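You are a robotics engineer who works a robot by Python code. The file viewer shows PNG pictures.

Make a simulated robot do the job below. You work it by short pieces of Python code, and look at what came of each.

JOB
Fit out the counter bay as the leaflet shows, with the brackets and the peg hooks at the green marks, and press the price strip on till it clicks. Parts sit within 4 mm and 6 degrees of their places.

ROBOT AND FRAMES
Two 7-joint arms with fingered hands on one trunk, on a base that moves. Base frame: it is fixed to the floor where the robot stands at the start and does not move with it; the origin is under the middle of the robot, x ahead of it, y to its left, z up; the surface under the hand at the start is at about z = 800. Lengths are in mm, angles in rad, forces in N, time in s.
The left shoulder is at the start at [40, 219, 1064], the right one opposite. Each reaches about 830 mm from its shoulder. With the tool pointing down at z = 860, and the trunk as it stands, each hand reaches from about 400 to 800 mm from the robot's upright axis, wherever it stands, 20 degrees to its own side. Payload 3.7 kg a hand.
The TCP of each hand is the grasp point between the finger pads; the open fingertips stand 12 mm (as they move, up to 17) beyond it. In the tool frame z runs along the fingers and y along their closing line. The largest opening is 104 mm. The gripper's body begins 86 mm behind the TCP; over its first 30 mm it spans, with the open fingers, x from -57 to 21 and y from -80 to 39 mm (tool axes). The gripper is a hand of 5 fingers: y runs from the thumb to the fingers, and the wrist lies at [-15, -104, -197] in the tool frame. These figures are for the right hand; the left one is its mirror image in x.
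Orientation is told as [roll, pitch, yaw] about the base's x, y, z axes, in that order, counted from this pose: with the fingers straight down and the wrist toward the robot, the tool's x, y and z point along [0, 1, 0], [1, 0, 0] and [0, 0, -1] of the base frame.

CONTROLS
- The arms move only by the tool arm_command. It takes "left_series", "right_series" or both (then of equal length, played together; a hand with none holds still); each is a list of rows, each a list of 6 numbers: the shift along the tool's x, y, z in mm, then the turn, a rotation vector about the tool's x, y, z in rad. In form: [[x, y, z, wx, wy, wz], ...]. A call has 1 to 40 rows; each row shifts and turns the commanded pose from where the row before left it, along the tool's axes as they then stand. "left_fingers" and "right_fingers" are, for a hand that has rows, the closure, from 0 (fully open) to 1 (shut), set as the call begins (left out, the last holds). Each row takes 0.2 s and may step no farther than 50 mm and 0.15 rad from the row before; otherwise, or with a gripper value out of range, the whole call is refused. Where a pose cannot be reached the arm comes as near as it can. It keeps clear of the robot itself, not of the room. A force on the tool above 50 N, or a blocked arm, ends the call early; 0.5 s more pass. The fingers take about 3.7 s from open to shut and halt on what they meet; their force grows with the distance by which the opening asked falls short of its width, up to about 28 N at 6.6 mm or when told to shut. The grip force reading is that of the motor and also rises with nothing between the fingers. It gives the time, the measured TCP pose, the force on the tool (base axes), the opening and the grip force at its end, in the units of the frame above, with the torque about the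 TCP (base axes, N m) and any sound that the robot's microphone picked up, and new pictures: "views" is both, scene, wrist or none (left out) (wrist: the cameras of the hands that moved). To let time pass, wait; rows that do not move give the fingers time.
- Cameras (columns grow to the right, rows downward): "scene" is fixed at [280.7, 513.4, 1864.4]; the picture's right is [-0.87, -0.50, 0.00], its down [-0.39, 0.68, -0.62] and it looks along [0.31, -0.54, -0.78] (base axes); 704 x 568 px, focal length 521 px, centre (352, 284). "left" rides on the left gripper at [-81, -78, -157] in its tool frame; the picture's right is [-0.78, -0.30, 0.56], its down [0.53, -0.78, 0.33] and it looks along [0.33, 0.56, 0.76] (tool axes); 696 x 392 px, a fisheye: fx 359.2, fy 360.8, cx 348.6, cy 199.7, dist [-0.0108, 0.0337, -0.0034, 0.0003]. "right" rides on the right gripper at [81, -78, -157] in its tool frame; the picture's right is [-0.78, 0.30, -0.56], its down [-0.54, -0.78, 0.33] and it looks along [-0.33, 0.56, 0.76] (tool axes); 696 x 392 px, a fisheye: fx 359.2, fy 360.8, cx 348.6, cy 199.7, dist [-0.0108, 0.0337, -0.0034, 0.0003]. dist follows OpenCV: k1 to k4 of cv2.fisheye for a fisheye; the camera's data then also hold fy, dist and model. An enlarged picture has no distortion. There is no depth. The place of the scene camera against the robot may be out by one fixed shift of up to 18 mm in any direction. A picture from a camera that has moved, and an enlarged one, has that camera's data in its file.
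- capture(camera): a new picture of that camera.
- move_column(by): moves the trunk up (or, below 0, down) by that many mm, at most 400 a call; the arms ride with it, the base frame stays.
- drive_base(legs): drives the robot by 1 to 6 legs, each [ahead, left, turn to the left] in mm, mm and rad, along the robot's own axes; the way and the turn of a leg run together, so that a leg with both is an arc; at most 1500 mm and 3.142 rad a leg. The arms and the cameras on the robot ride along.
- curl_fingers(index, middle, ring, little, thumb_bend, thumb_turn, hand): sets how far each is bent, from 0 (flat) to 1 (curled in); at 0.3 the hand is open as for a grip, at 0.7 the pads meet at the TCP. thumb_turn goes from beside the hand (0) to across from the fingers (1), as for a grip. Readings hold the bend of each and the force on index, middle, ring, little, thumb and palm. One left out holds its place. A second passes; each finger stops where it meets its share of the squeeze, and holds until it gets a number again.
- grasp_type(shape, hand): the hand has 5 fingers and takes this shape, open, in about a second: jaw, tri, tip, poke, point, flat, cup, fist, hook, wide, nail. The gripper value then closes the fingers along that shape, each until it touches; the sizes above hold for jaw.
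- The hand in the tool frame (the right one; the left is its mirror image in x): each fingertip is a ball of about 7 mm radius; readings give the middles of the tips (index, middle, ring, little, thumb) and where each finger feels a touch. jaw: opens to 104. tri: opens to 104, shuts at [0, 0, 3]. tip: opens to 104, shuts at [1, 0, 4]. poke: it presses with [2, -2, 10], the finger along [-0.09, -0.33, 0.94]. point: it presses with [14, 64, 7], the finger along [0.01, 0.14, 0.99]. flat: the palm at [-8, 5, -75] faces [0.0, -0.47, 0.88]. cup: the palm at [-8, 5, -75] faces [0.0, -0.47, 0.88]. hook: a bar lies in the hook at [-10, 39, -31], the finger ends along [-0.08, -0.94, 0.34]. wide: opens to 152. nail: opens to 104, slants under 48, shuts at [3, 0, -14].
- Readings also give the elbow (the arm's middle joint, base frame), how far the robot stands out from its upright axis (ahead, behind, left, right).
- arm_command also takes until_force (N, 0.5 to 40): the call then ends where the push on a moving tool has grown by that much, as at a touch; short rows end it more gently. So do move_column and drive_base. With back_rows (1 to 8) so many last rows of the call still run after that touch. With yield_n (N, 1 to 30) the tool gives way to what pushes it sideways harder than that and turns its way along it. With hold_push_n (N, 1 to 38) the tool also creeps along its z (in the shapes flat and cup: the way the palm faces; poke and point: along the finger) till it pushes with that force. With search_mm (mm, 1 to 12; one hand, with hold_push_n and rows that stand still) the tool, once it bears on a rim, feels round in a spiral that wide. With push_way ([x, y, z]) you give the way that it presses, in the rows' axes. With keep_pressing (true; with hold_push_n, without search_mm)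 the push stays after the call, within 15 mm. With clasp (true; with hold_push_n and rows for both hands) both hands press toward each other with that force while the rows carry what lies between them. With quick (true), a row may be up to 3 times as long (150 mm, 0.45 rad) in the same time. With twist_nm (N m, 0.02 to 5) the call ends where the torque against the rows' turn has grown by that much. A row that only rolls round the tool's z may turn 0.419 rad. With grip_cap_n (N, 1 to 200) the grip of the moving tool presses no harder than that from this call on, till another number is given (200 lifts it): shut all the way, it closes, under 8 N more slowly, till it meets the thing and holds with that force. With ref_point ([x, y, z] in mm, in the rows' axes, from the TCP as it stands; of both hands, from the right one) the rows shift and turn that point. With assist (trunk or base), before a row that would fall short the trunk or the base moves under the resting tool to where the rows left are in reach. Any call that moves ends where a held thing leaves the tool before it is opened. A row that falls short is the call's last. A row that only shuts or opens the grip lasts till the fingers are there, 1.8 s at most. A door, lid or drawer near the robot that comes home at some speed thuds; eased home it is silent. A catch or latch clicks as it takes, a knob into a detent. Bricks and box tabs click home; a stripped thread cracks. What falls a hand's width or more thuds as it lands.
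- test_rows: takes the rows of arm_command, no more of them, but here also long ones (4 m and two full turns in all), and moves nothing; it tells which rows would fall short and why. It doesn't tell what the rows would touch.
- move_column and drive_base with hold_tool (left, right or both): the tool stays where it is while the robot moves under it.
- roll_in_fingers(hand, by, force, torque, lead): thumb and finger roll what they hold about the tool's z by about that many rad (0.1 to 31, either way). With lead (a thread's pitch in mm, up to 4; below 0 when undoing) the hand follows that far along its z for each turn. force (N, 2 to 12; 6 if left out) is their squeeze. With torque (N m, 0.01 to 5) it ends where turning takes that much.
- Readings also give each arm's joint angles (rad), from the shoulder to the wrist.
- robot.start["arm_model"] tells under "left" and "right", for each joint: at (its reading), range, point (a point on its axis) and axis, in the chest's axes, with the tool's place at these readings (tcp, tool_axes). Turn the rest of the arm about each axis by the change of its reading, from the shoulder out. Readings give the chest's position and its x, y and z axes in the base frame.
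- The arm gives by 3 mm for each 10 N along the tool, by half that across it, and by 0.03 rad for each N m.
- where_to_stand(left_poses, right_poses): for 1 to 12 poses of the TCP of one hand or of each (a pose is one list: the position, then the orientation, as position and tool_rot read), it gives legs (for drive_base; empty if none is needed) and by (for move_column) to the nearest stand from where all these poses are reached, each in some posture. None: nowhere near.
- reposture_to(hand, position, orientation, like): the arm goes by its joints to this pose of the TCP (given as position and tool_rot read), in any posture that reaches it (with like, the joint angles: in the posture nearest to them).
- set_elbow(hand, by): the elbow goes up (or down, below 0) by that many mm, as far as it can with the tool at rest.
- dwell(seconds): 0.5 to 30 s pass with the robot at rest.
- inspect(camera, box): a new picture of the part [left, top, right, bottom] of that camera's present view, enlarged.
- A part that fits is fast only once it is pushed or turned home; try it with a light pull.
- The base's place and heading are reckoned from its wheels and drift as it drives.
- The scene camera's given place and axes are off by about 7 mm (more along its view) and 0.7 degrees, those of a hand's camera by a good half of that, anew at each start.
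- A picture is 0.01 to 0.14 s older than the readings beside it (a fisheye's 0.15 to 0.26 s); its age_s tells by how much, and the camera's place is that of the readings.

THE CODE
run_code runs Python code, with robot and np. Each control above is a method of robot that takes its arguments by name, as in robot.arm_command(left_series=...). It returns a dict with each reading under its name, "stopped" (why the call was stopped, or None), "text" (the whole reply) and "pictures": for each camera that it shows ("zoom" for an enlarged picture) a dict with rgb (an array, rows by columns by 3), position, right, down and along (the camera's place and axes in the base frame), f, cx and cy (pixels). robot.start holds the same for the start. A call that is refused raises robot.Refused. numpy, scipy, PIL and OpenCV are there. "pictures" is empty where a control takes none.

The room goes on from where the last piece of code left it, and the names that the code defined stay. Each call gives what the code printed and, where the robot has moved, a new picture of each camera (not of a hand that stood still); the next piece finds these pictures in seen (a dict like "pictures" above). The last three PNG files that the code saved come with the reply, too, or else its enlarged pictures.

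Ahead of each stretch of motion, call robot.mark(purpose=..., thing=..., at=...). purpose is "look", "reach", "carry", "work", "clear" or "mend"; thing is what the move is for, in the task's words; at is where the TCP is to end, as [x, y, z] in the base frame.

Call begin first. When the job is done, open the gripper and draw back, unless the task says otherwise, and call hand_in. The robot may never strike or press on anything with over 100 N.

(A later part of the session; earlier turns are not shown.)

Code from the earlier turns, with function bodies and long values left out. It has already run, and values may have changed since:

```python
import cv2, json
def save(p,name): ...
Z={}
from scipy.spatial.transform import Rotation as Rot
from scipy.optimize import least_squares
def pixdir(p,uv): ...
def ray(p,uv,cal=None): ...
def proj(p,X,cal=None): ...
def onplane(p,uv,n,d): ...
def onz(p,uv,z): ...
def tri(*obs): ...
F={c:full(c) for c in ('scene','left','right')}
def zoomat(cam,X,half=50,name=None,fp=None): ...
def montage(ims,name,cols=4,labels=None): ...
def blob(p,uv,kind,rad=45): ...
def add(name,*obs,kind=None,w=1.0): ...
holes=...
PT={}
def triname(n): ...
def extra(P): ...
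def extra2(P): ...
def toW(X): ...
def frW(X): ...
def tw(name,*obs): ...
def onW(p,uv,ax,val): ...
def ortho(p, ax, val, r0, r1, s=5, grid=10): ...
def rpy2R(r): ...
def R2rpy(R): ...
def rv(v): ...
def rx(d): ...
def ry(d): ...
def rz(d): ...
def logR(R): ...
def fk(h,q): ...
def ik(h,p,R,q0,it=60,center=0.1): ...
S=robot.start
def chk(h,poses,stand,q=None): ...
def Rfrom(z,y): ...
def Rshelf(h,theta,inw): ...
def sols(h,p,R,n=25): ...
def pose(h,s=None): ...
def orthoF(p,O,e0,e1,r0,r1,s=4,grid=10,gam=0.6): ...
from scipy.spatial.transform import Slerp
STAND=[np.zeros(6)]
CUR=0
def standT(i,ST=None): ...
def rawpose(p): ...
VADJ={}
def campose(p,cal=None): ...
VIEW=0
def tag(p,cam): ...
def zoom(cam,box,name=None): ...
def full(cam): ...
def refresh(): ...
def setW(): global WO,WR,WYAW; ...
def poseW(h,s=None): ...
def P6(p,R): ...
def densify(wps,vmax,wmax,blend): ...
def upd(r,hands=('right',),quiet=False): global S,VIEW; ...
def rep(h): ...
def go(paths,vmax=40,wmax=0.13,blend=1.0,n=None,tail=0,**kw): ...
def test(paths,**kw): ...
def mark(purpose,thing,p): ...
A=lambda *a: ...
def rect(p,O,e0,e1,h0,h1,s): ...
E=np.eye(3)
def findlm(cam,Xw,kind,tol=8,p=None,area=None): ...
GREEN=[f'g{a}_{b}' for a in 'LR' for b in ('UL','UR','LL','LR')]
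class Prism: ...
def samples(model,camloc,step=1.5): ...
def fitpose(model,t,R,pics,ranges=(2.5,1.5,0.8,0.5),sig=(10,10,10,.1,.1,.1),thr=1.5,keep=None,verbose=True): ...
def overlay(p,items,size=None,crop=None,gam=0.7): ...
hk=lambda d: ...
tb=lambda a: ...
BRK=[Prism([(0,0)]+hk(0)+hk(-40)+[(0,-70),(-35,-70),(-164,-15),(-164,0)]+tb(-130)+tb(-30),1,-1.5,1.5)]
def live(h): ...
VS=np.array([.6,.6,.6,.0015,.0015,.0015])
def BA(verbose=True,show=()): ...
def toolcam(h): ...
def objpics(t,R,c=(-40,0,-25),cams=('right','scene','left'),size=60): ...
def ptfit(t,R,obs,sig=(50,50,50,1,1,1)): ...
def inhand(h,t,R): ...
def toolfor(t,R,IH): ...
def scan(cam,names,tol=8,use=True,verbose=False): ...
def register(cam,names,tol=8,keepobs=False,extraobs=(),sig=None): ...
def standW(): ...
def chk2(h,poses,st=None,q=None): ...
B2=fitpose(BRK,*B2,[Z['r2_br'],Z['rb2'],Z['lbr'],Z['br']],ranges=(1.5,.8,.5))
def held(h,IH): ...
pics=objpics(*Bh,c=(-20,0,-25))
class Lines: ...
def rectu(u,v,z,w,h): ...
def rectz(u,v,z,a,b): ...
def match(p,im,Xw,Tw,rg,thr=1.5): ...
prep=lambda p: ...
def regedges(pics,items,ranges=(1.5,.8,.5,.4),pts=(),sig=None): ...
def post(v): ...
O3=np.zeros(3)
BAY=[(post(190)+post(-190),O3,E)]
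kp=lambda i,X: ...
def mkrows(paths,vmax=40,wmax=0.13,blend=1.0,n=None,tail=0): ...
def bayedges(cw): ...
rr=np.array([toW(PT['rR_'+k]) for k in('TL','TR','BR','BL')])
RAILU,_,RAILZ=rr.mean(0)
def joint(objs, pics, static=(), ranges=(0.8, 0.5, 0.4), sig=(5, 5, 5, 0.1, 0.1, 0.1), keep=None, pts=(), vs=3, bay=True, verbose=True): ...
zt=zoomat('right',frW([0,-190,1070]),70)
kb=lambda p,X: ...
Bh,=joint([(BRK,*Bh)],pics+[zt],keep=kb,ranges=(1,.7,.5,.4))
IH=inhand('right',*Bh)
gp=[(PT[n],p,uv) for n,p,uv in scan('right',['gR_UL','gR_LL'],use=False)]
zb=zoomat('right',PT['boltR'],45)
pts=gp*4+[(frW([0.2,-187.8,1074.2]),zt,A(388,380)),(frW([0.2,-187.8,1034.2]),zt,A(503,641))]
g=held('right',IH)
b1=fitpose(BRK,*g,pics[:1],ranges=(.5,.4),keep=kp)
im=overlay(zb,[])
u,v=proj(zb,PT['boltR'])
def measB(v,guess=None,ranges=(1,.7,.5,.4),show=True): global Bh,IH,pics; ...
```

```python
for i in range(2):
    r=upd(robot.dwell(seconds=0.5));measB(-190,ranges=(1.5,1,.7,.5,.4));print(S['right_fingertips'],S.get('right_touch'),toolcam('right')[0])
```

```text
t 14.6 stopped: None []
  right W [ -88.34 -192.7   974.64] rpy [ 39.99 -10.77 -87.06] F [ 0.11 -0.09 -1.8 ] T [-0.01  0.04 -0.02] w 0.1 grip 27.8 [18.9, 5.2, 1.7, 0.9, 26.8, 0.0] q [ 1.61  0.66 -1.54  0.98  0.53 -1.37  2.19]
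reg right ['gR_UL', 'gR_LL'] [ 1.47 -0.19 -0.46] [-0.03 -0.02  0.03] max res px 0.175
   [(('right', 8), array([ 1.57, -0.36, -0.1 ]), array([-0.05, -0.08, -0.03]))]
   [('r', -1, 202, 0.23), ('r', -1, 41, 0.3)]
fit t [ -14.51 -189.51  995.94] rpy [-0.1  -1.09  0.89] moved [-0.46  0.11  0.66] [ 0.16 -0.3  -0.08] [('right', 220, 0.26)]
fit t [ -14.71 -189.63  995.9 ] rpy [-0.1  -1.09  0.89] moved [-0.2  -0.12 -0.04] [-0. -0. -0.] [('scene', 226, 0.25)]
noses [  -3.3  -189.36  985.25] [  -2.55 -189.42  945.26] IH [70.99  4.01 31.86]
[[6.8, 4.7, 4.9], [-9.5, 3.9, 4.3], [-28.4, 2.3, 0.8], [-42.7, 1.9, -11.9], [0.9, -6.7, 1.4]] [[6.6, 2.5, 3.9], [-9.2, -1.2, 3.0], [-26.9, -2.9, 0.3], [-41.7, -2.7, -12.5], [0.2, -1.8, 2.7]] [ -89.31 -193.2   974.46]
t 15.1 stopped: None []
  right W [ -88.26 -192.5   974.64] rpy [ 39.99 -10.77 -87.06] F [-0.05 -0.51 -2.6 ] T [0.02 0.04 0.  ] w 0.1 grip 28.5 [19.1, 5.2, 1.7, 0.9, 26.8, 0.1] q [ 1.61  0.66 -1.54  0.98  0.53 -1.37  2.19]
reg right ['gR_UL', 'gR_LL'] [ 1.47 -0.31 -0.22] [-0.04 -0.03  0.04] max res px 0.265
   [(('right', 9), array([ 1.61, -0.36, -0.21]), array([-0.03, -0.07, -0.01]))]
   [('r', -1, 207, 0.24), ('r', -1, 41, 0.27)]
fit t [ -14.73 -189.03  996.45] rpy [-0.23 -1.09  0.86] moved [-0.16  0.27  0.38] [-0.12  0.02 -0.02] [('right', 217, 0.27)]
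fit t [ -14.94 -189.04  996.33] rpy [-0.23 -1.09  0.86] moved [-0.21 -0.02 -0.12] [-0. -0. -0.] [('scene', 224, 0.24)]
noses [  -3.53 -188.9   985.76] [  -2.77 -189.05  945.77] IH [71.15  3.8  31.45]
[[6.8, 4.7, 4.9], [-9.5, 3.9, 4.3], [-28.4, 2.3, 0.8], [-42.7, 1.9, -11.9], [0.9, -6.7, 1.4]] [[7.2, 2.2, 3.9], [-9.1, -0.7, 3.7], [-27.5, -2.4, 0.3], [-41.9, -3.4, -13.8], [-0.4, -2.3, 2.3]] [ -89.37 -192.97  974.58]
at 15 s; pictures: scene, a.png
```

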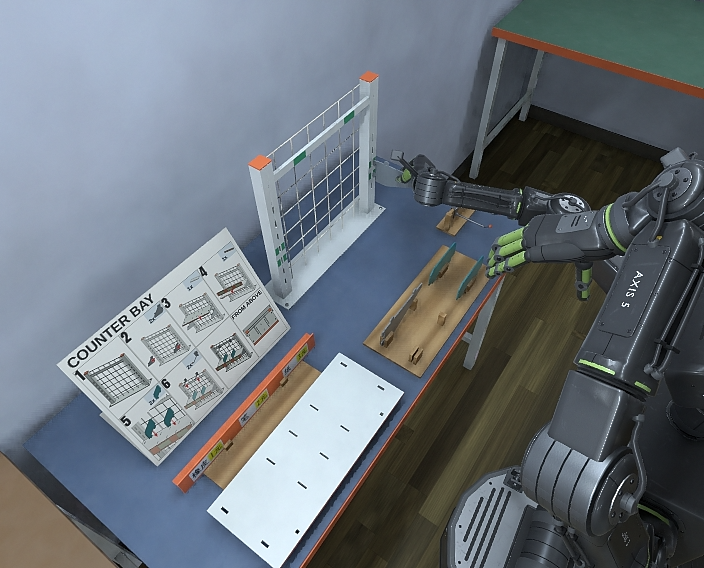

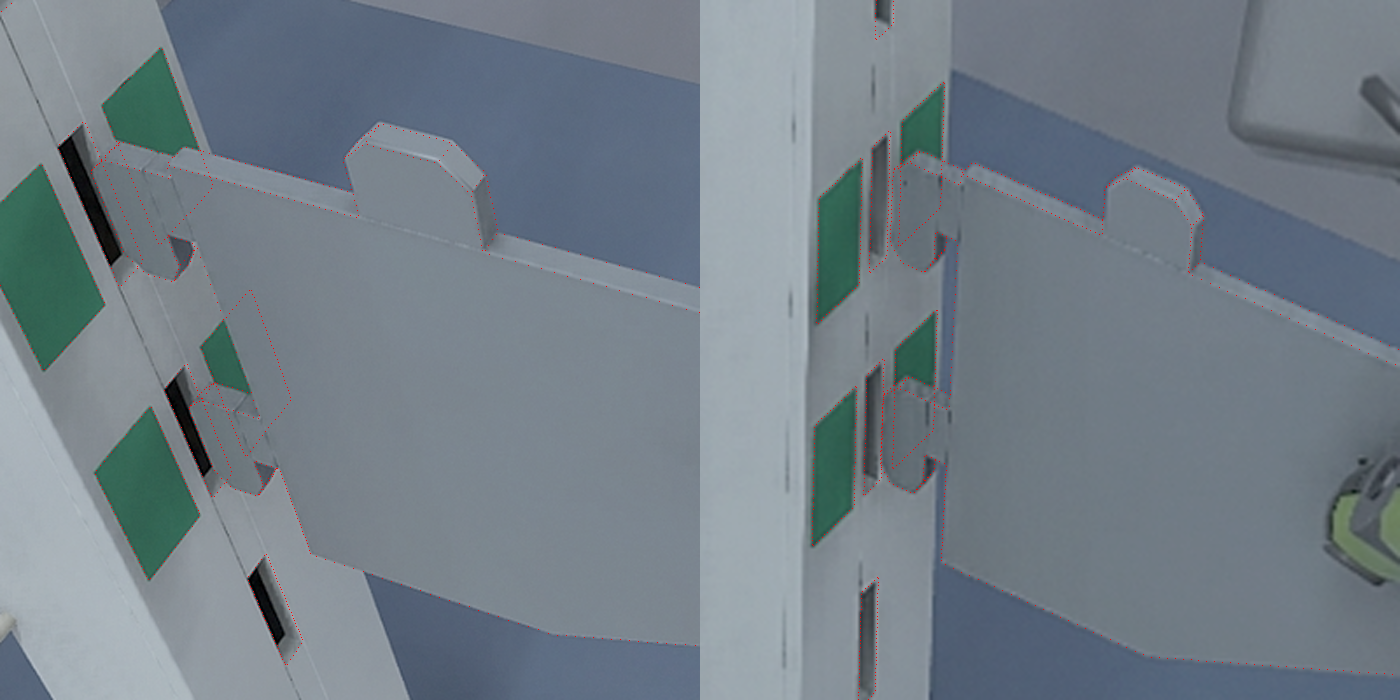

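```python
def catrows(h,wps,ns,tail=0):
    p,R=toolcam(h) if (F[h].get('view')==VIEW and (h,VIEW) in VADJ) else poseW(h);rows=[]
    for (p1,R1),n in zip(wps,ns):
        w=logR(R.T@R1)/n;d=(np.array(p1)-p)/n
        for i in range(n): rows.append([float(x) for x in np.r_[d@R,w]]);R=R@rv(w);p=p+d
    return rows+[[0.]*6]*tail
mark('carry','bracket',toolfor([0,-190,984],E,IH)[0])
rows=catrows('right',[toolfor([-14,-190,993.7],E,IH),toolfor([-0.3,-190,993.7],E,IH)],[2,5],tail=1)
r=upd(robot.arm_command(right_series=rows,until_force=4))
measB(-190,ranges=(1.5,1,.7,.5,.4))
```

```text
t 16.8 stopped: None ["right joints allow a turn about the tool's z of: [0.349, -2.443]"]
  right W [ -75.18 -192.82  971.54] rpy [ 39.25 -10.54 -87.41] F [-0.49 -0.14 -1.5 ] T [ 0.01  0.05 -0.02] w 0.1 grip 28.4 [19.1, 4.8, 3.2, 0.6, 27.5, 0.1] q [ 1.61  0.59 -1.53  0.85  0.54 -1.33  2.15]
reg right ['gR_UL', 'gR_LL'] [ 4.   -0.96 -1.57] [-0.04 -0.02  0.03] max res px 0.205
   [(('right', 10), array([ 3.66, -1.26, -0.54]), array([-0.14, -0.03, -0.05]))]
   [('r', -1, 181, 0.28), ('r', -1, 35, 0.54)]
fit t [  -2.67 -190.67  995.28] rpy [ 0.68 -1.16 -0.17] moved [-0.18 -0.96  0.81] [ 0.68 -0.93 -0.5 ] [('right', 177, 0.32)]
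fit t [  -1.99 -190.4   995.41] rpy [ 0.68 -1.16 -0.17] moved [0.68 0.27 0.13] [-0. -0. -0.] [('scene', 197, 0.29)]
noses [   8.55 -190.58  984.61] [   9.37 -190.11  944.62] IH [71.37  4.88 30.82]
at 17 s; pictures: scene, right, a.png
```

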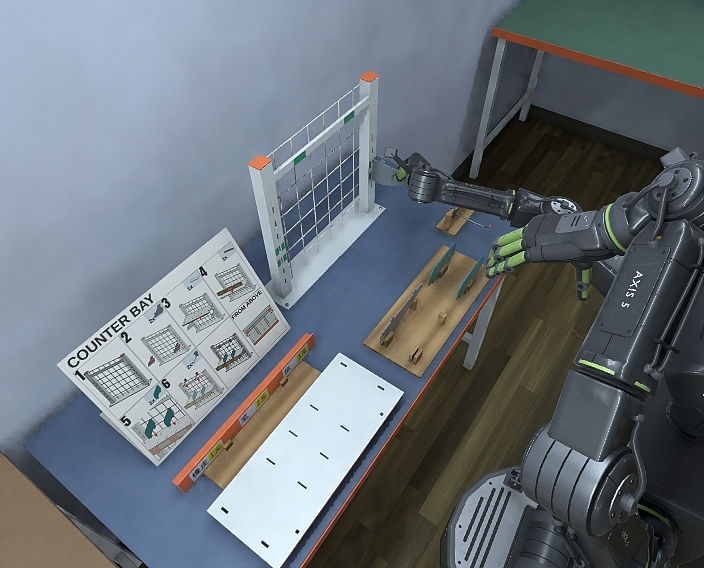

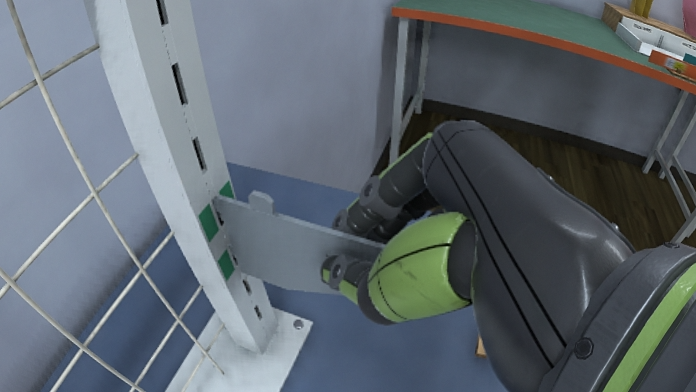

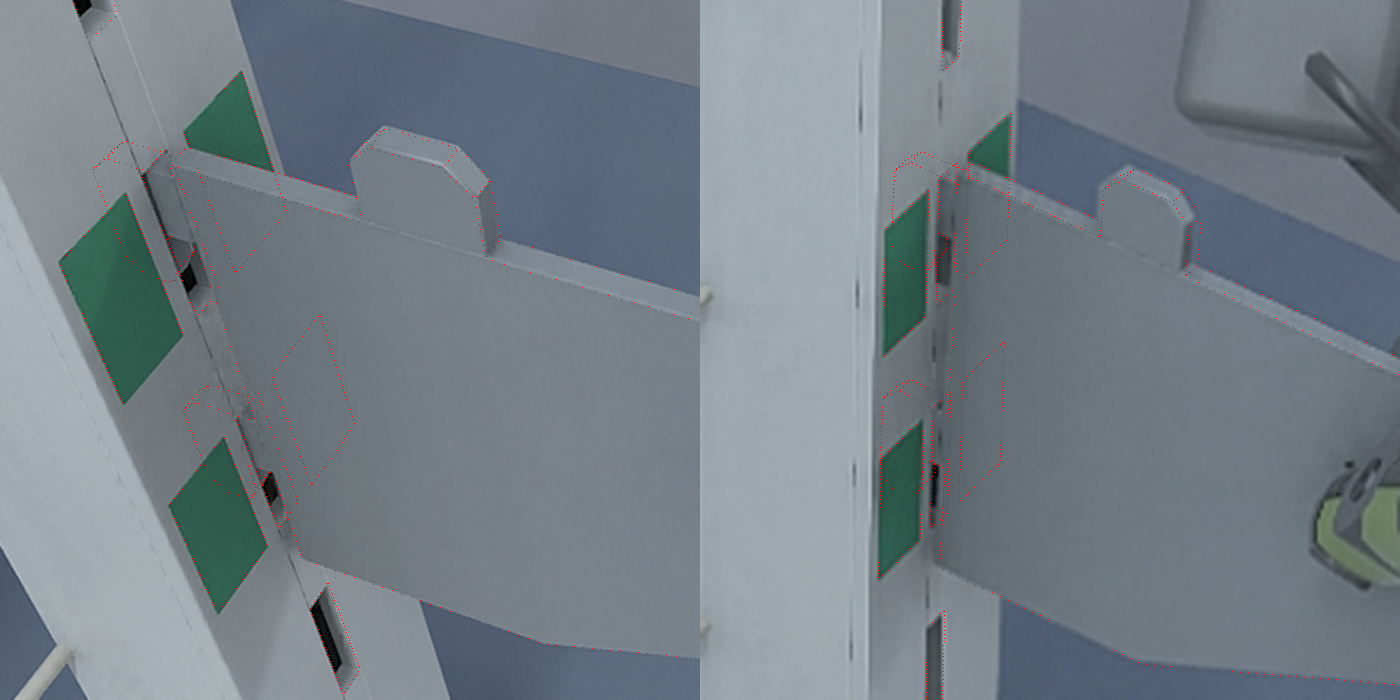

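```python
kp=lambda i,X:(X[:,0]>-70)&(X[:,0]<=0.01)
mark('work','bracket',toolfor([0,-190,984],E,IH)[0])
rows=catrows('right',[toolfor([0.8,-190.2,994],E,IH),toolfor([0.6,-190.2,983.2],E,IH)],[2,5],tail=2)
r=upd(robot.arm_command(right_series=rows,until_force=9))
measB(-190,ranges=(2,1.5,1,.7,.5,.4))
```

```text
t 18.8 stopped: None ["right joints allow a turn about the tool's z of: [0.349, -2.443]"]
  right W [ -74.06 -191.81  963.34] rpy [ 37.7  -11.23 -87.12] F [-3.14  0.32 -0.3 ] T [-0.    0.05  0.03] w 0.1 grip 27.9 [19.2, 3.3, 3.7, 0.8, 27.3, 0.0] q [ 1.6   0.56 -1.53  0.8   0.54 -1.32  2.12]
reg right ['gR_UL', 'gR_LL'] [ 3.18 -0.51 -0.71] [-0.01  0.    0.01] max res px 0.065
   [(('right', 11), array([ 3.15, -0.84, -0.27]), array([-0.08, -0.04, -0.07]))]
   [('r', -1, 194, 0.29), ('r', -1, 30, 0.42)]
fit t [   0.92 -190.8   983.84] rpy [ 0.38 -0.8   0.59] moved [-0.05  0.39 -0.17] [ 0.42 -0.92  0.68] [('right', 130, 0.26)]
fit t [   0.86 -190.8   983.78] rpy [ 0.38 -0.8   0.59] moved [-0.06 -0.01 -0.06] [-0.  0.  0.] [('scene', 140, 0.26)]
noses [  12.07 -190.61  973.09] [  12.63 -190.34  933.1 ] IH [71.29  4.47 30.87]
at 19 s; pictures: scene, right, a.png
```

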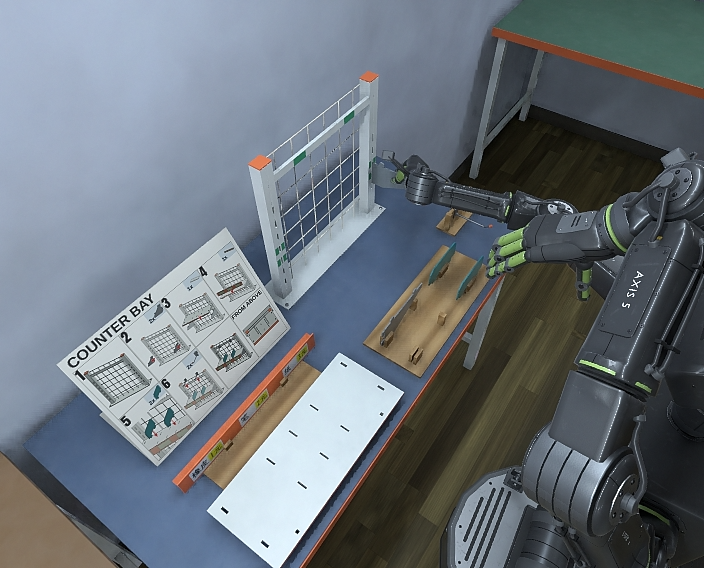

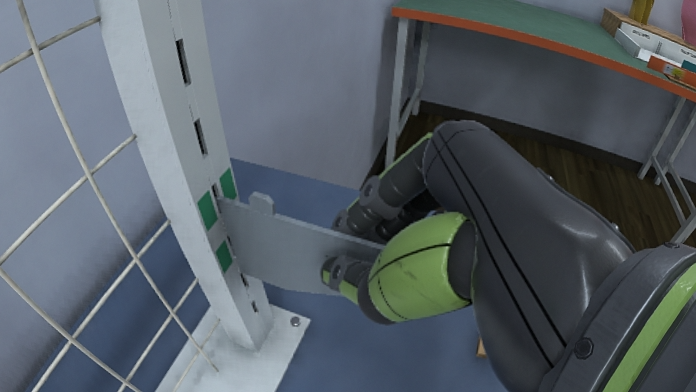

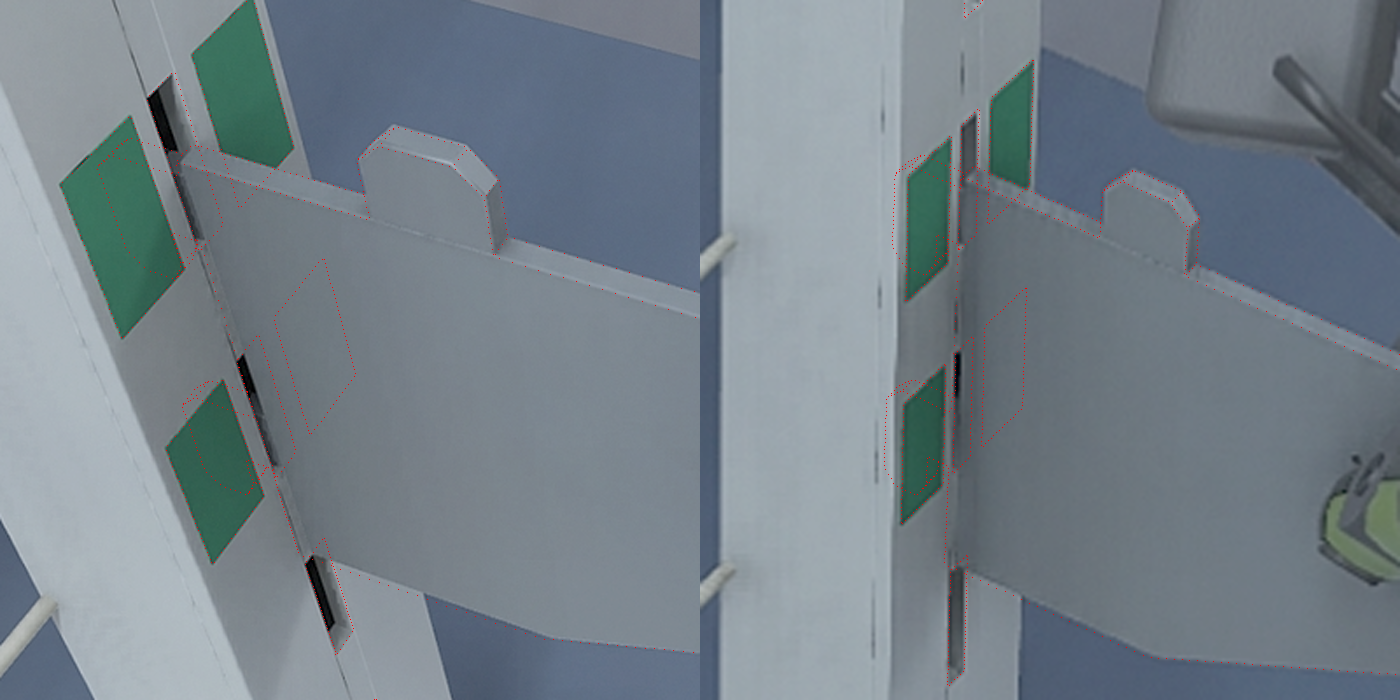

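```python
def rel(h,d,n=1,w=(0,0,0),tail=0):
    p,R=toolcam(h) if (F[h].get('view')==VIEW and (h,VIEW) in VADJ) else poseW(h)
    return catrows(h,[(p+np.array(d,float),rv(np.radians(w))@R)],[n],tail)
r=upd(robot.arm_command(right_series=rel('right',(-0.4,0.9,-1.0),2,tail=1),until_force=5))
mark('clear','bracket',poseW('right')[0])
r=upd(robot.arm_command(right_series=[[0]*6],right_fingers=0.7))
IH1=IH
measB(-190,guess=(A(0.4,-190.2,984),E),ranges=(2,1.5,1,.7,.5,.4))
print(S['right_fingertips'])
```

```text
t 19.7 stopped: None ["right joints allow a turn about the tool's z of: [0.349, -2.443]"]
  right W [ -74.91 -192.39  963.24] rpy [ 37.76 -11.23 -87.18] F [-2.54 -0.73  0.5 ] T [-0.01 -0.01  0.01] w 0.1 grip 28.1 [19.3, 3.4, 3.9, 0.5, 27.0, 0.0] q [ 1.59  0.56 -1.53  0.79  0.54 -1.32  2.12]
t 20.9 stopped: None ["right joints allow a turn about the tool's z of: [0.349, -2.443]"]
  right W [ -71.97 -191.62  961.74] rpy [ 37.76 -11.12 -87.18] F [-0.26 -0.43 -0.6 ] T [ 0.05  0.02 -0.01] w 28.8 grip 0.0 [0.0, 0.1, 0.0, 0.0, 0.0, 0.1] q [ 1.59  0.56 -1.53  0.79  0.54 -1.31  2.13]
reg right ['gR_UL', 'gR_LL'] [ 1.67 -0.74 -0.46] [-0.07 -0.08  0.09] max res px 0.53
   [(('right', 13), array([ 1.73, -1.28, -0.18]), array([-0.19, -0.12, -0.01]))]
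   [('r', -1, 193, 0.27), ('r', -1, 32, 0.52)]
fit t [   0.2  -189.96  983.75] rpy [-0.39 -1.42 -0.11] moved [-0.2   0.24 -0.25] [-0.39 -1.42 -0.11] [('right', 136, 0.27)]
fit t [   0.09 -189.99  983.69] rpy [-0.39 -1.42 -0.11] moved [-0.1  -0.04 -0.06] [-0.  0.  0.] [('scene', 142, 0.29)]
noses [  11.46 -190.05  973.12] [  12.45 -190.33  933.14] IH [70.45  5.51 28.23]
[[5.8, 23.1, 3.9], [-11.4, 22.4, 4.0], [-27.9, 21.7, 0.3], [-42.9, 23.4, -12.1], [-0.6, -24.3, 3.7]]
at 21 s; pictures: scene, right, a.png
```

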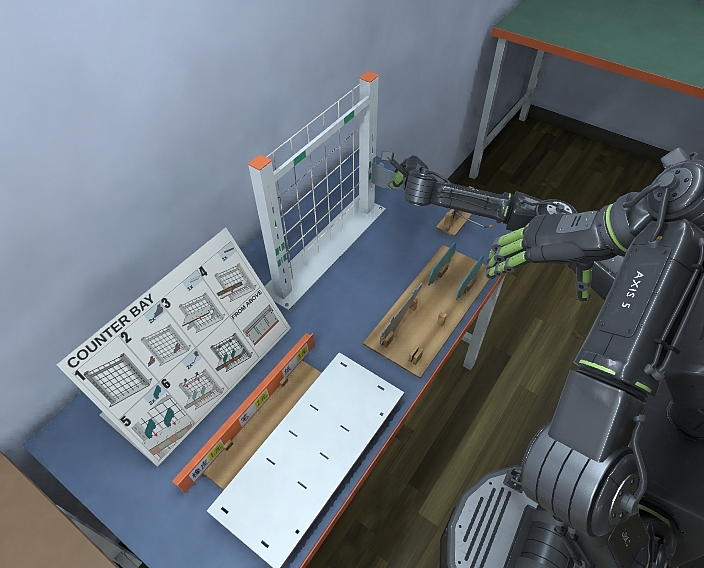

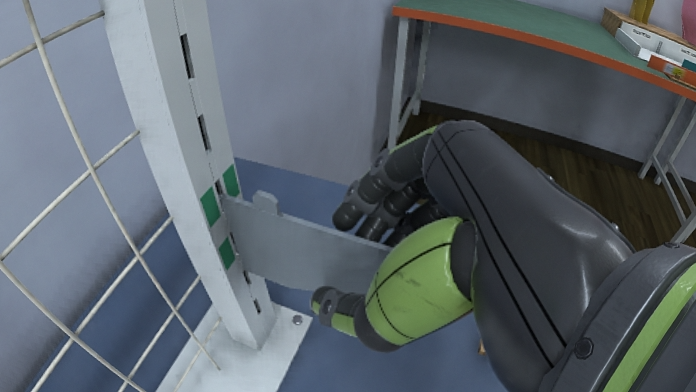

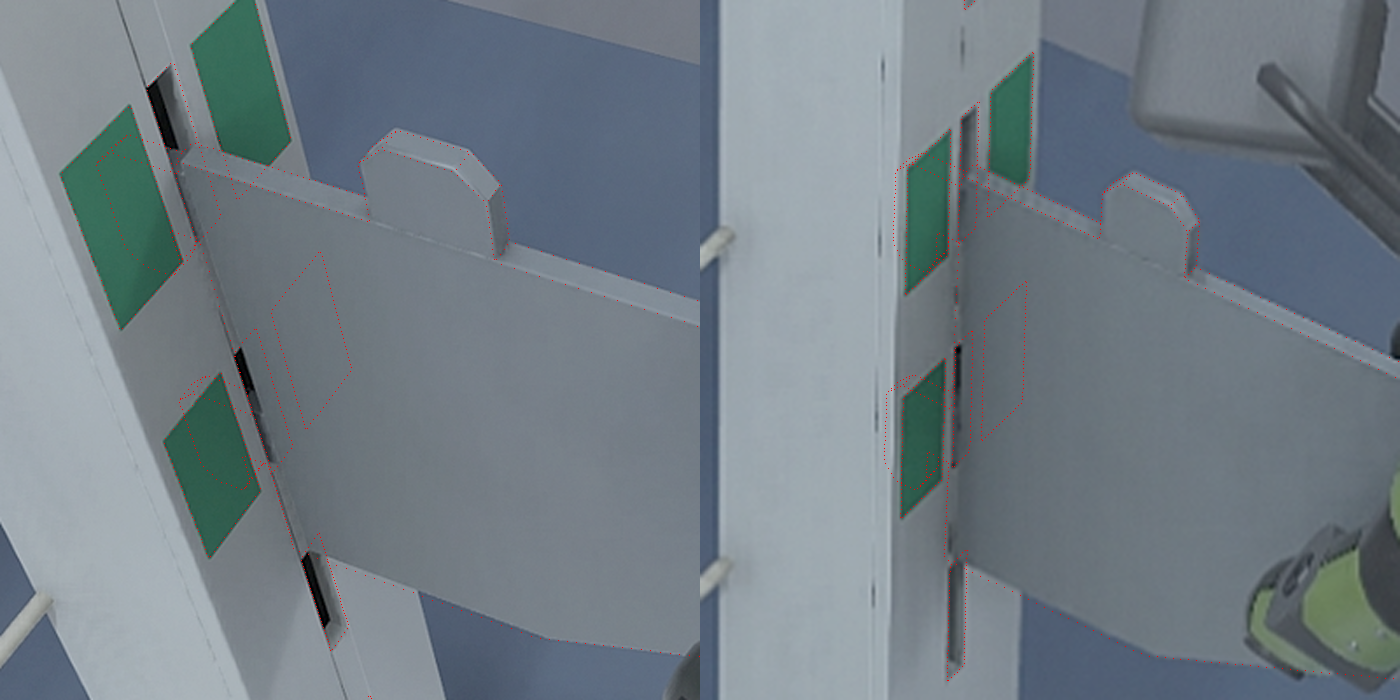

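```python
BR_R=Bh
Rt=ry(7)@IH1[1].T   # tool in bracket frame, a little less tilted
pt=-IH1[1].T@IH1[0];print(pt,np.degrees(R2rpy(Rt)),IH1[1][:,1])
pt=A(-71,-1.8,-21.5);IH2=(-pt@Rt,Rt.T)
G2=toolfor(B2[0],rz(90),IH2);print(G2[0],np.degrees(R2rpy(G2[1])))
p,R=toolcam('right')
path=[(p+A(-5,0,65),R),(A(-200,-60,1040),Slerp([0,1],Rot.from_matrix([R,G2[1]]))(0.5).as_matrix()),(G2[0]+A(0,-15,95),G2[1]),(G2[0]+A(0,0,50),G2[1])]
test({'right':path+[G2]},blend=0);q=chk2('right',path+[G2])
pre=toolfor([-15,190,994],E,IH2);far=toolfor([-120,190,994],E,IH2);ins=toolfor([0,190,984],E,IH2)
for st in ([-760,440,1064],[-740,400,1064],[-760,480,1064],[-780,480,1064]):
    print(st);chk2('right',[far,pre,ins],(A(*st),E),q)
```

```text
[-75.52  -2.32 -18.63] [ 29.76 -10.95 -86.24] [ 0.15 -0.98 -0.13]
[-283.12  106.76  858.33] [ 29.76 -10.95   3.76]
every row is in reach
right fingertips at the last pose, as now bent (base frame): [[578.0, -138.0, 858.0], [578.0, -152.0, 849.0], [579.0, -168.0, 845.0], [580.0, -188.0, 848.0], [532.0, -142.0, 847.0]]
[ -78. -192. 1027.] [ 1.63  0.55 -1.32  0.77  0.44 -1.4   1.96] err 0.0 0.000 margin 0.60 elbow [-495. -136. 1088.] wrist [-217.  -69. 1152.]
[-200.  -60. 1040.] [ 1.56  1.01 -1.21  1.76  0.77 -1.33  1.67] err 0.0 0.000 margin 0.68 elbow [-580. -254. 1070.] wrist [-383.  -61. 1169.]
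[-283.   92.  953.] [ 1.36  1.01 -1.21  1.93  1.09 -0.9   1.16] err 0.0 0.000 margin 0.58 elbow [-584. -256. 1034.] wrist [-409.  -28. 1094.]
[-283.  107.  908.] [ 1.23  0.97 -1.19  1.94  0.94 -0.86  1.22] err 0.0 0.000 margin 0.57 elbow [-580. -247. 1007.] wrist [-409.  -13. 1049.]
[-283.  107.  858.] [ 1.08  0.96 -1.16  1.92  0.82 -0.79  1.23] err 0.0 0.000 margin 0.60 elbow [-588. -245.  979.] wrist [-409.  -13.  999.]
[-760, 440, 1064]
[-191.  188.  973.] [ 1.82  0.6  -1.75  1.75  0.9  -1.98  2.6 ] err 0.0 0.000 margin 0.03 elbow [-455.   60. 1130.] wrist [-310.  314. 1113.]
[-86. 188. 973.] [ 1.71  0.4  -1.66  1.21  0.75 -1.77  2.32] err 0.0 0.000 margin 0.23 elbow [-423.  118. 1106.] wrist [-206.  314. 1113.]
[-71. 188. 963.] [ 1.64  0.36 -1.57  1.11  0.65 -1.75  2.27] err 0.0 0.000 margin 0.25 elbow [-418.  129. 1087.] wrist [-191.  314. 1103.]
[-740, 400, 1064]
[-191.  188.  973.] [ 1.95  0.49 -1.89  1.78  1.08 -1.96  2.77] err 0.0 0.000 margin 0.05 elbow [-429.   51. 1165.] wrist [-310.  314. 1113.]
[-86. 188. 973.] [ 1.79  0.34 -1.77  1.27  0.88 -1.81  2.45] err 0.0 0.000 margin 0.19 elbow [-401.   96. 1127.] wrist [-206.  314. 1113.]
[-71. 188. 963.] [ 1.71  0.31 -1.68  1.19  0.78 -1.81  2.39] err 0.0 0.000 margin 0.20 elbow [-395.  104. 1105.] wrist [-191.  314. 1103.]
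[-760, 480, 1064]
[-191.  188.  973.] [ 1.73  0.72 -1.62  1.78  0.78 -1.99  2.48] err 0.0 0.000 margin 0.02 elbow [-471.   69. 1104.] wrist [-311.  314. 1113.]
[-86. 188. 973.] [ 1.67  0.49 -1.58  1.24  0.67 -1.76  2.25] err 0.0 0.000 margin 0.25 elbow [-433.  130. 1093.] wrist [-206.  314. 1113.]
[-71. 188. 963.] [ 1.61  0.45 -1.5   1.15  0.59 -1.73  2.2 ] err 0.0 0.000 margin 0.28 elbow [-427.  142. 1077.] wrist [-191.  314. 1103.]
[-780, 480, 1064]
[-191.  188.  973.] [ 1.64  0.68 -1.51  1.69  0.68 -1.99  2.38] err 0.0 0.000 margin 0.02 elbow [-482.   78. 1083.] wrist [-311.  314. 1113.]
[-86. 188. 973.] [ 1.62  0.43 -1.48  1.11  0.58 -1.73  2.17] err 0.0 0.000 margin 0.28 elbow [-445.  147. 1080.] wrist [-206.  314. 1113.]
[-71. 188. 963.] [ 1.57  0.38 -1.41  1.01  0.51 -1.69  2.12] err 0.0 0.000 margin 0.32 elbow [-439.  162. 1067.] wrist [-191.  314. 1103.]
at 21 s; pictures: scene
```

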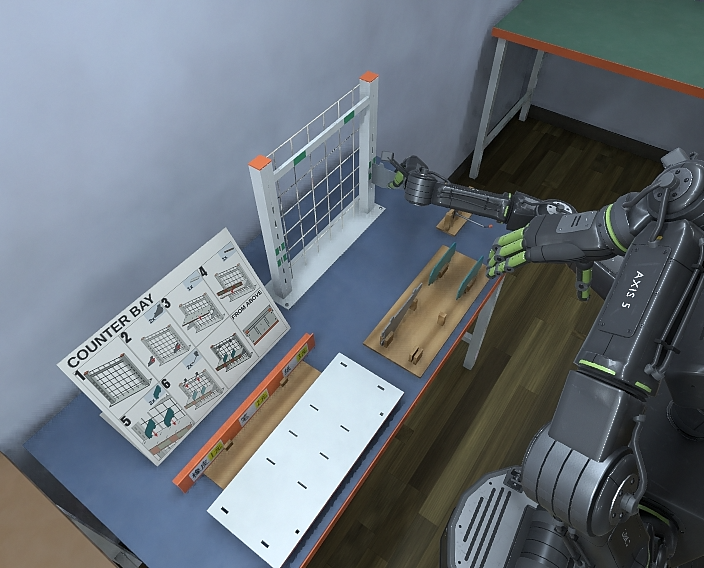

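```python
path=[(p+A(-5,0,90),R),(A(-200,-60,1050),path[1][1]),(G2[0]+A(0,-8,105),G2[1]),(G2[0]+A(0,0,12),G2[1])]
mark('reach','bracket',G2[0])
r=go({'right':path},vmax=38,wmax=0.13,tail=1)
refresh();register('right',GREEN+list(holes),keepobs=True,sig=VS*[3,3,3,1,1,1])
z=objpics(*B2,cams=('right',))
joint([],z,static=[(BRK,*B2)],pts=[(PT[n],p,uv) for n,p,uv in scan('right',GREEN+list(holes),use=False)],bay=False)
p,R=toolcam('right');print(p-G2[0],np.degrees(logR(R@G2[1].T)))
montage([overlay(z[0],[(BRK,*B2)])],'a.png',1)
```

```text
t 25.1 stopped: None ["right joints allow a turn about the tool's z of: [2.269, -0.349]"]
  right W [-283.11  108.03  866.44] rpy [ 29.45 -11.     3.64] F [ 0.82 -0.23  0.  ] T [0.01 0.   0.  ] w 28.6 grip 0.2 [0.0, 0.1, 0.1, 0.0, 0.1, 0.1] q [ 1.4   0.99 -1.54  1.92  0.81 -0.68  1.42]
   err [ 0.01  1.27 -3.89] [-0.31 -0.07 -0.18]
reg right ['gR_UL', 'gR_LL', 'hRB', 'hRF', 'd3B', 'd2B'] [ 1.63 -1.39 -1.03] [-0.02 -0.1  -0.04] max res px 0.575
   [(('right', 14), array([ 1.42, -1.27, -0.96]), array([ 0.01, -0.08, -0.04]))]
   [('r', -1, 213, 0.48)]
[2.65 1.86 9.5 ] [-0.33 -0.04 -0.14]
at 25 s; pictures: scene, right, a.png
```

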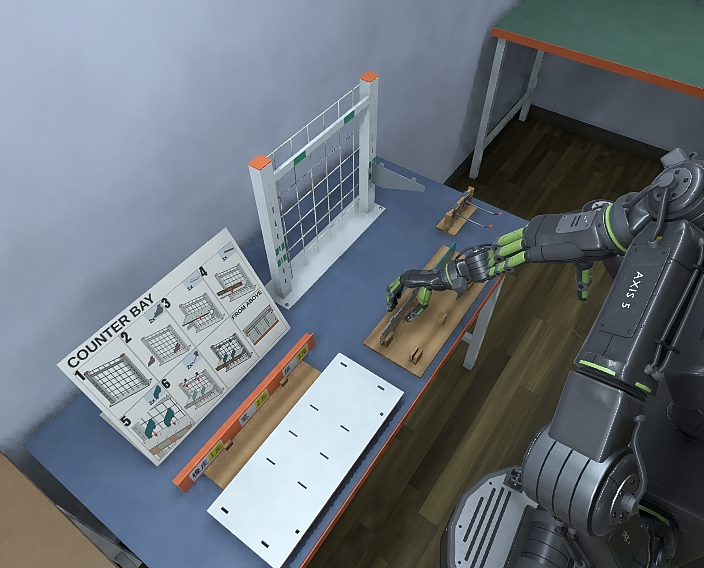

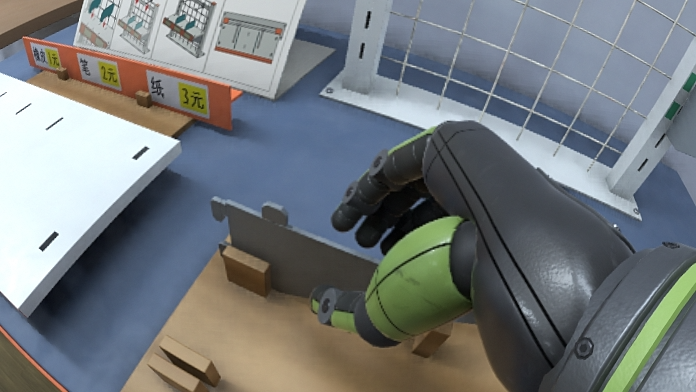

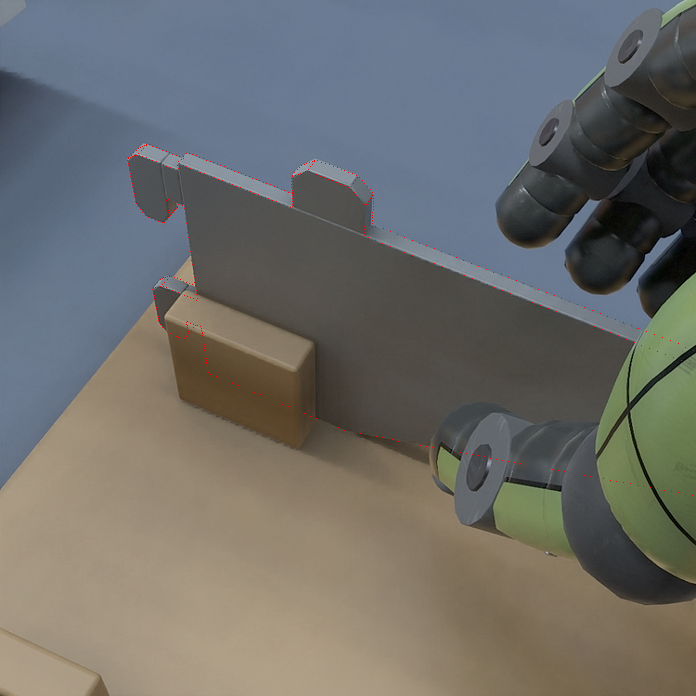

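```python
r=upd(robot.arm_command(right_series=catrows('right',[G2],[2],tail=5),right_fingers=1.0))
print(S['right_fingertips'],S.get('right_mean force'))
```

```text
t 27.0 stopped: None ["right joints allow a turn about the tool's z of: [2.269, -0.349]"]
  right W [-286.33  106.93  856.94] rpy [ 29.62 -11.     3.92] F [ 0.35 -0.57 -0.7 ] T [ 0.   -0.01  0.02] w 0.0 grip 28.5 [16.1, 5.3, 3.3, 0.0, 24.9, 0.1] q [ 1.38  0.99 -1.54  1.92  0.8  -0.67  1.42]
[[5.7, 7.7, 4.9], [-12.1, 5.3, 3.0], [-28.3, 2.2, -0.8], [-42.7, 2.6, -12.5], [0.8, -6.1, 1.6]] [0.23, -0.27, -0.08]
at 27 s; pictures: scene, right
```

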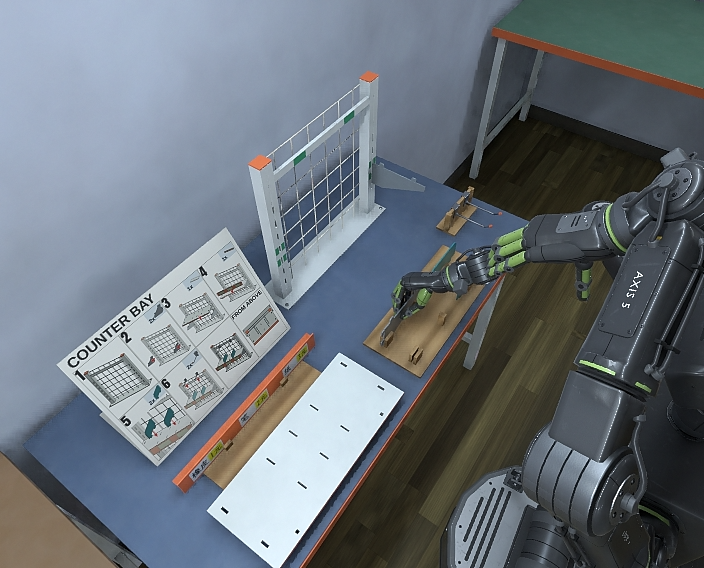

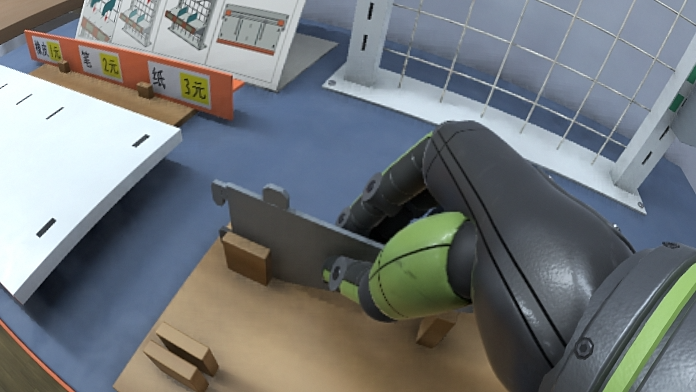

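```python
def Rclasp(h,theta,back=0):
    s=1 if h=='right' else -1;t=np.radians(theta)
    return ry(-back)@Rfrom([0,s*np.cos(t),-np.sin(t)],[0,-s*np.sin(t),-np.cos(t)])
def baseW():
    x,y,hd=S['robot x, y, heading'];Rs,ts=standT(CUR);c,Rc=standW();return c*[1,1,0],np.degrees(np.arctan2(Rc[1,0],Rc[0,0]))
b0,h0=baseW();print(b0,h0,S['robot x, y, heading'],S['chest axes'])
ST1=A(-770,480,0)
def back(p,R,st): return b0+rz(h0)@(p-st),rz(h0)@R
trav=back(*toolfor([-104,190,996],E,IH2),ST1)
lready=back(A(-299,668,1030),Rclasp('left',29),ST1)
p,R=poseW('right');pl,Rl=poseW('left')
sl=lambda a,b,t:Slerp([0,1],Rot.from_matrix([a,b]))(t).as_matrix()
pathR=[(p+A(0,0,70),R),(A(-265,60,965),sl(R,trav[1],0.35)),trav]
pathL=[((pl+lready[0])/2+A(30,0,0),sl(Rl,lready[1],.5)),lready]
test({'right':pathR,'left':pathL});chk2('right',pathR);chk2('left',pathL)
```

```text
[-848.49  199.51    0.  ] 5.18453543193054 [1.6, 0.6, -0.005] [[1.0, 0.0, -0.0011], [0.0, 1.0, 0.0013], [0.0011, -0.0013, 1.0]]
every row is in reach
left fingertips at the last pose, as now bent (base frame): [[477.0, 213.0, 979.0], [460.0, 212.0, 978.0], [443.0, 216.0, 979.0], [427.0, 232.0, 990.0], [470.0, 157.0, 1082.0]]
right fingertips at the last pose, as now bent (base frame): [[604.0, -301.0, 974.0], [588.0, -301.0, 967.0], [572.0, -301.0, 961.0], [553.0, -302.0, 964.0], [597.0, -289.0, 972.0]]
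[-286.  107.  927.] [ 1.42  1.   -1.37  1.95  1.   -0.83  1.27] err 0.0 0.000 margin 0.57 elbow [-580. -252. 1040.] wrist [-412.  -13. 1068.]
[-265.   60.  965.] [ 1.45  0.93 -1.27  2.02  0.72 -1.33  1.76] err 0.0 0.000 margin 0.50 elbow [-564. -237. 1045.] wrist [-434.   19. 1106.]
[-230.  -37.  975.] [ 1.71  0.67 -1.6   1.66  0.74 -1.94  2.41] err 0.0 0.000 margin 0.06 elbow [-516. -171. 1099.] wrist [-360.   77. 1115.]
[-446.  333. 1173.] [ 2.36  0.57 -1.6   1.51  2.07 -1.79  1.82] err 0.0 0.000 margin 0.22 elbow [-647.  594. 1260.] wrist [-488.  382. 1387.]
[-396.  429. 1030.] [ 1.93  0.96 -1.58  1.61  2.11 -1.58  2.29] err 0.0 0.000 margin 0.43 elbow [-667.  688. 1133.] wrist [-422.  549. 1217.]
at 27 s; pictures: scene
```

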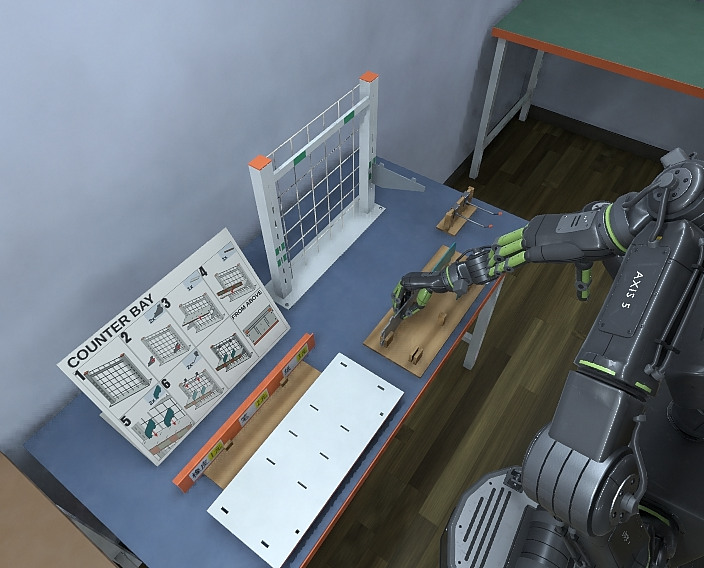

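```python
print('leg L',onW('l_base',(131,340),2,0),onW('l_base',(108,355),2,0),'leg R',onW('l_base',(497,205),2,0))
print('base front',onz(Z['l_base'],(335,352),280),onz(Z['l_base'],(255,430),280),onz(Z['l_base'],(560,490),280))
for z in (800,850,900,950): print('brown',onW(F['scene'],(0,451),2,z),onW(F['scene'],(110,568),2,z))
print('table BL',onW(F['scene'],(23,443),2,803),onW(F['scene'],(150,566),2,803))
print('knee',tri(('s_base',(352,445)),('l_base',(420,440))))
for z in (900,1000,1100): print('chest',onz(Z['l_base'],(390,512),z))
zoom('scene',[0,400,200,568],'a.png');zoom('right',[0,0,120,90],'b.png');zoom('left',[0,180,260,392],'c.png')
```

```text
leg L [-373.96  766.57    0.  ] [-396.36  876.81    0.  ] leg R [-369.71 -365.37    0.  ]
base front [245.76 -59.83 280.  ] [157.06 193.88 280.  ] [ -65.75 -239.55  280.  ]
brown [237.95 854.52 800.  ] [-132.01  862.14  800.  ]
brown [198.31 849.67 850.  ] [-154.41  856.93  850.  ]
brown [158.67 844.82 900.  ] [-176.81  851.72  900.  ]
brown [119.03 839.96 950.  ] [-199.21  846.52  950.  ]
table BL [211.38 815.98 803.  ] [-191.    816.95  803.  ]
knee (array([ 52.07, -99.34, 294.77]), array([1.76, 1.76]))
chest [ 95.65 -24.84 900.  ]
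chest [ 117.65  -32.93 1000.  ]
chest [ 139.66  -41.03 1100.  ]
at 27 s; pictures: a.png, b.png, c.png
```

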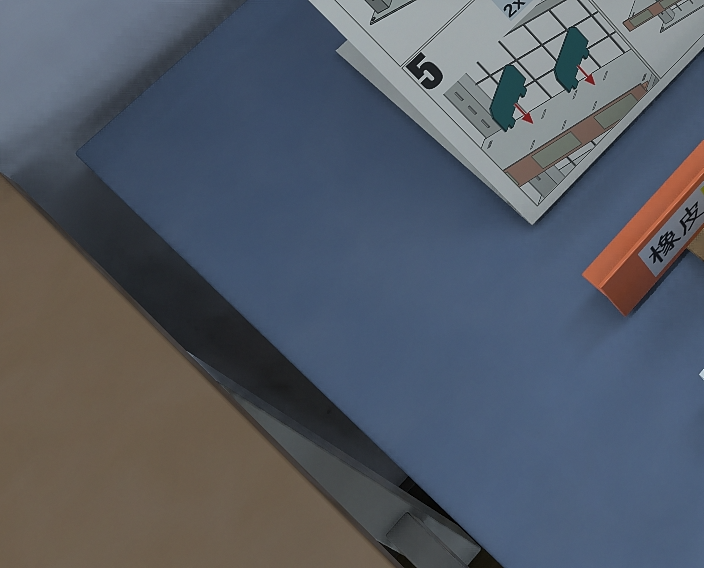

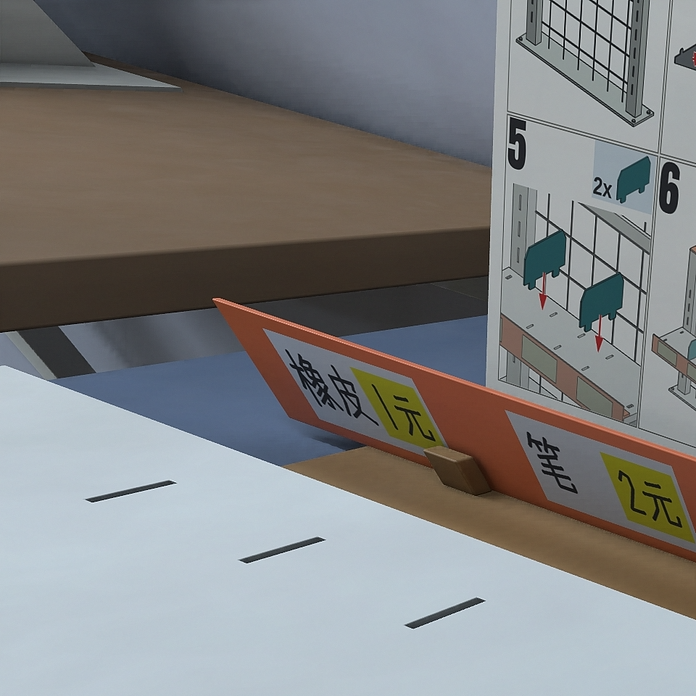

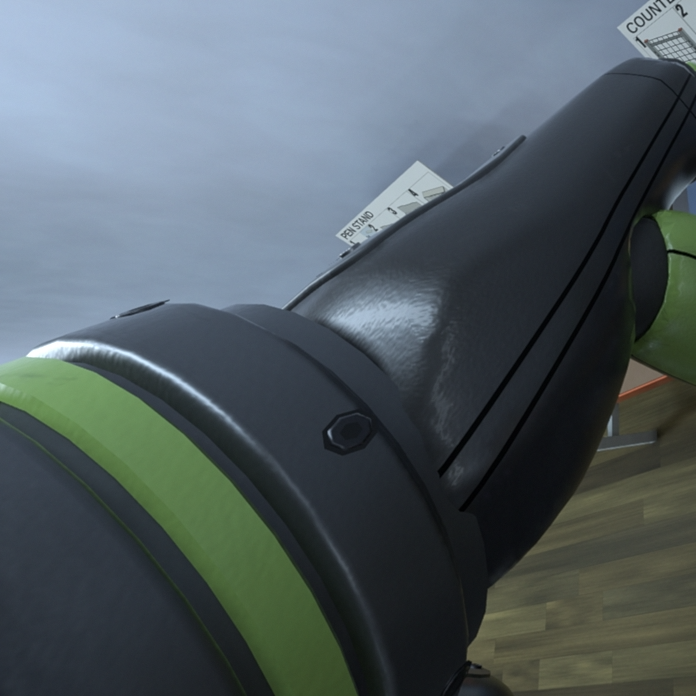

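```python
pathR=[(p+A(0,0,85),R),(A(-265,60,970),sl(R,trav[1],0.35)),trav]
mark('carry','bracket',toolfor([0,190,984],E,IH2)[0])
r=go({'right':pathR,'left':pathL},vmax=32,wmax=0.12,blend=0.7)
def leg(st,head=0):
    b,h=baseW();d=(np.array(st,float)-b)@rz(h);t=np.radians(head-h)
    d=rv([0,0,-t/2])@d*(1 if abs(t)<1e-6 else (t/2)/np.sin(t/2));return [float(d[0]),float(d[1]),float(t)]
if r['stopped'] is None and S['right_finger forces'][4]>15:
    print(leg(ST1));r=upd(robot.drive_base(legs=[leg(ST1)]),('right','left'))
    STAND.append(STAND[-1].copy());CUR=len(STAND)-1;print(baseW(),S['robot x, y, heading'])
refresh()
```

```text
t 31.7 stopped: None ["left joints allow a turn about the tool's z of: [1.745, -1.222]", "right joints allow a turn about the tool's z of: [0.698, -2.094]"]
  right W [-229.73  -38.75  975.54] rpy [ 29.68 -11.06 -81.05] F [-0.21  0.08 -2.3 ] T [-0.01  0.01 -0.01] w 0.0 grip 28.0 [16.8, 5.2, 3.1, 0.1, 24.9, 0.0] q [ 1.66  0.68 -1.51  1.67  0.69 -1.98  2.37]
  left W [-396.16  431.03 1030.64] rpy [-0.29 61.08 94.91] F [0.09 0.11 0.3 ] T [-0.02 -0.02  0.02] w 103.6 grip 0.2 [0.0, 0.1, 0.0, 0.0, 0.1, 0.0] q [ 2.11  0.96 -1.82  1.62  2.21 -1.49  2.24]
   err [-0.17 -1.42  1.04] [-0.12  0.07 -0.01]
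   err [0.24 1.73 0.64] [-0.06 -0.14 -0.02]
[88.68360352609918, 275.4354903484588, -0.09048721347349427]
t 34.2 stopped: None []
  right W [-178.96  180.73  974.94] rpy [ 29.68 -11.   -86.26] F [-0.75 -0.57 -2.  ] T [0.05 0.04 0.  ] w 0.0 grip 28.2 [17.6, 5.6, 2.6, 0.1, 25.9, 0.0] q [ 1.65  0.68 -1.51  1.67  0.69 -1.98  2.37]
  left W [-302.    663.69 1029.94] rpy [-0.11 61.19 89.52] F [ 0.27 -0.78  0.2 ] T [ 0.02 -0.01  0.01] w 103.6 grip 0.1 [0.0, 0.0, 0.0, 0.0, 0.0, 0.0] q [ 2.11  0.96 -1.82  1.62  2.21 -1.49  2.23]
(array([-770.8 ,  477.57,    0.  ]), np.float64(-0.18626423870783246)) [100.1, 264.9, -0.094]
at 34 s; pictures: scene, right, left
```

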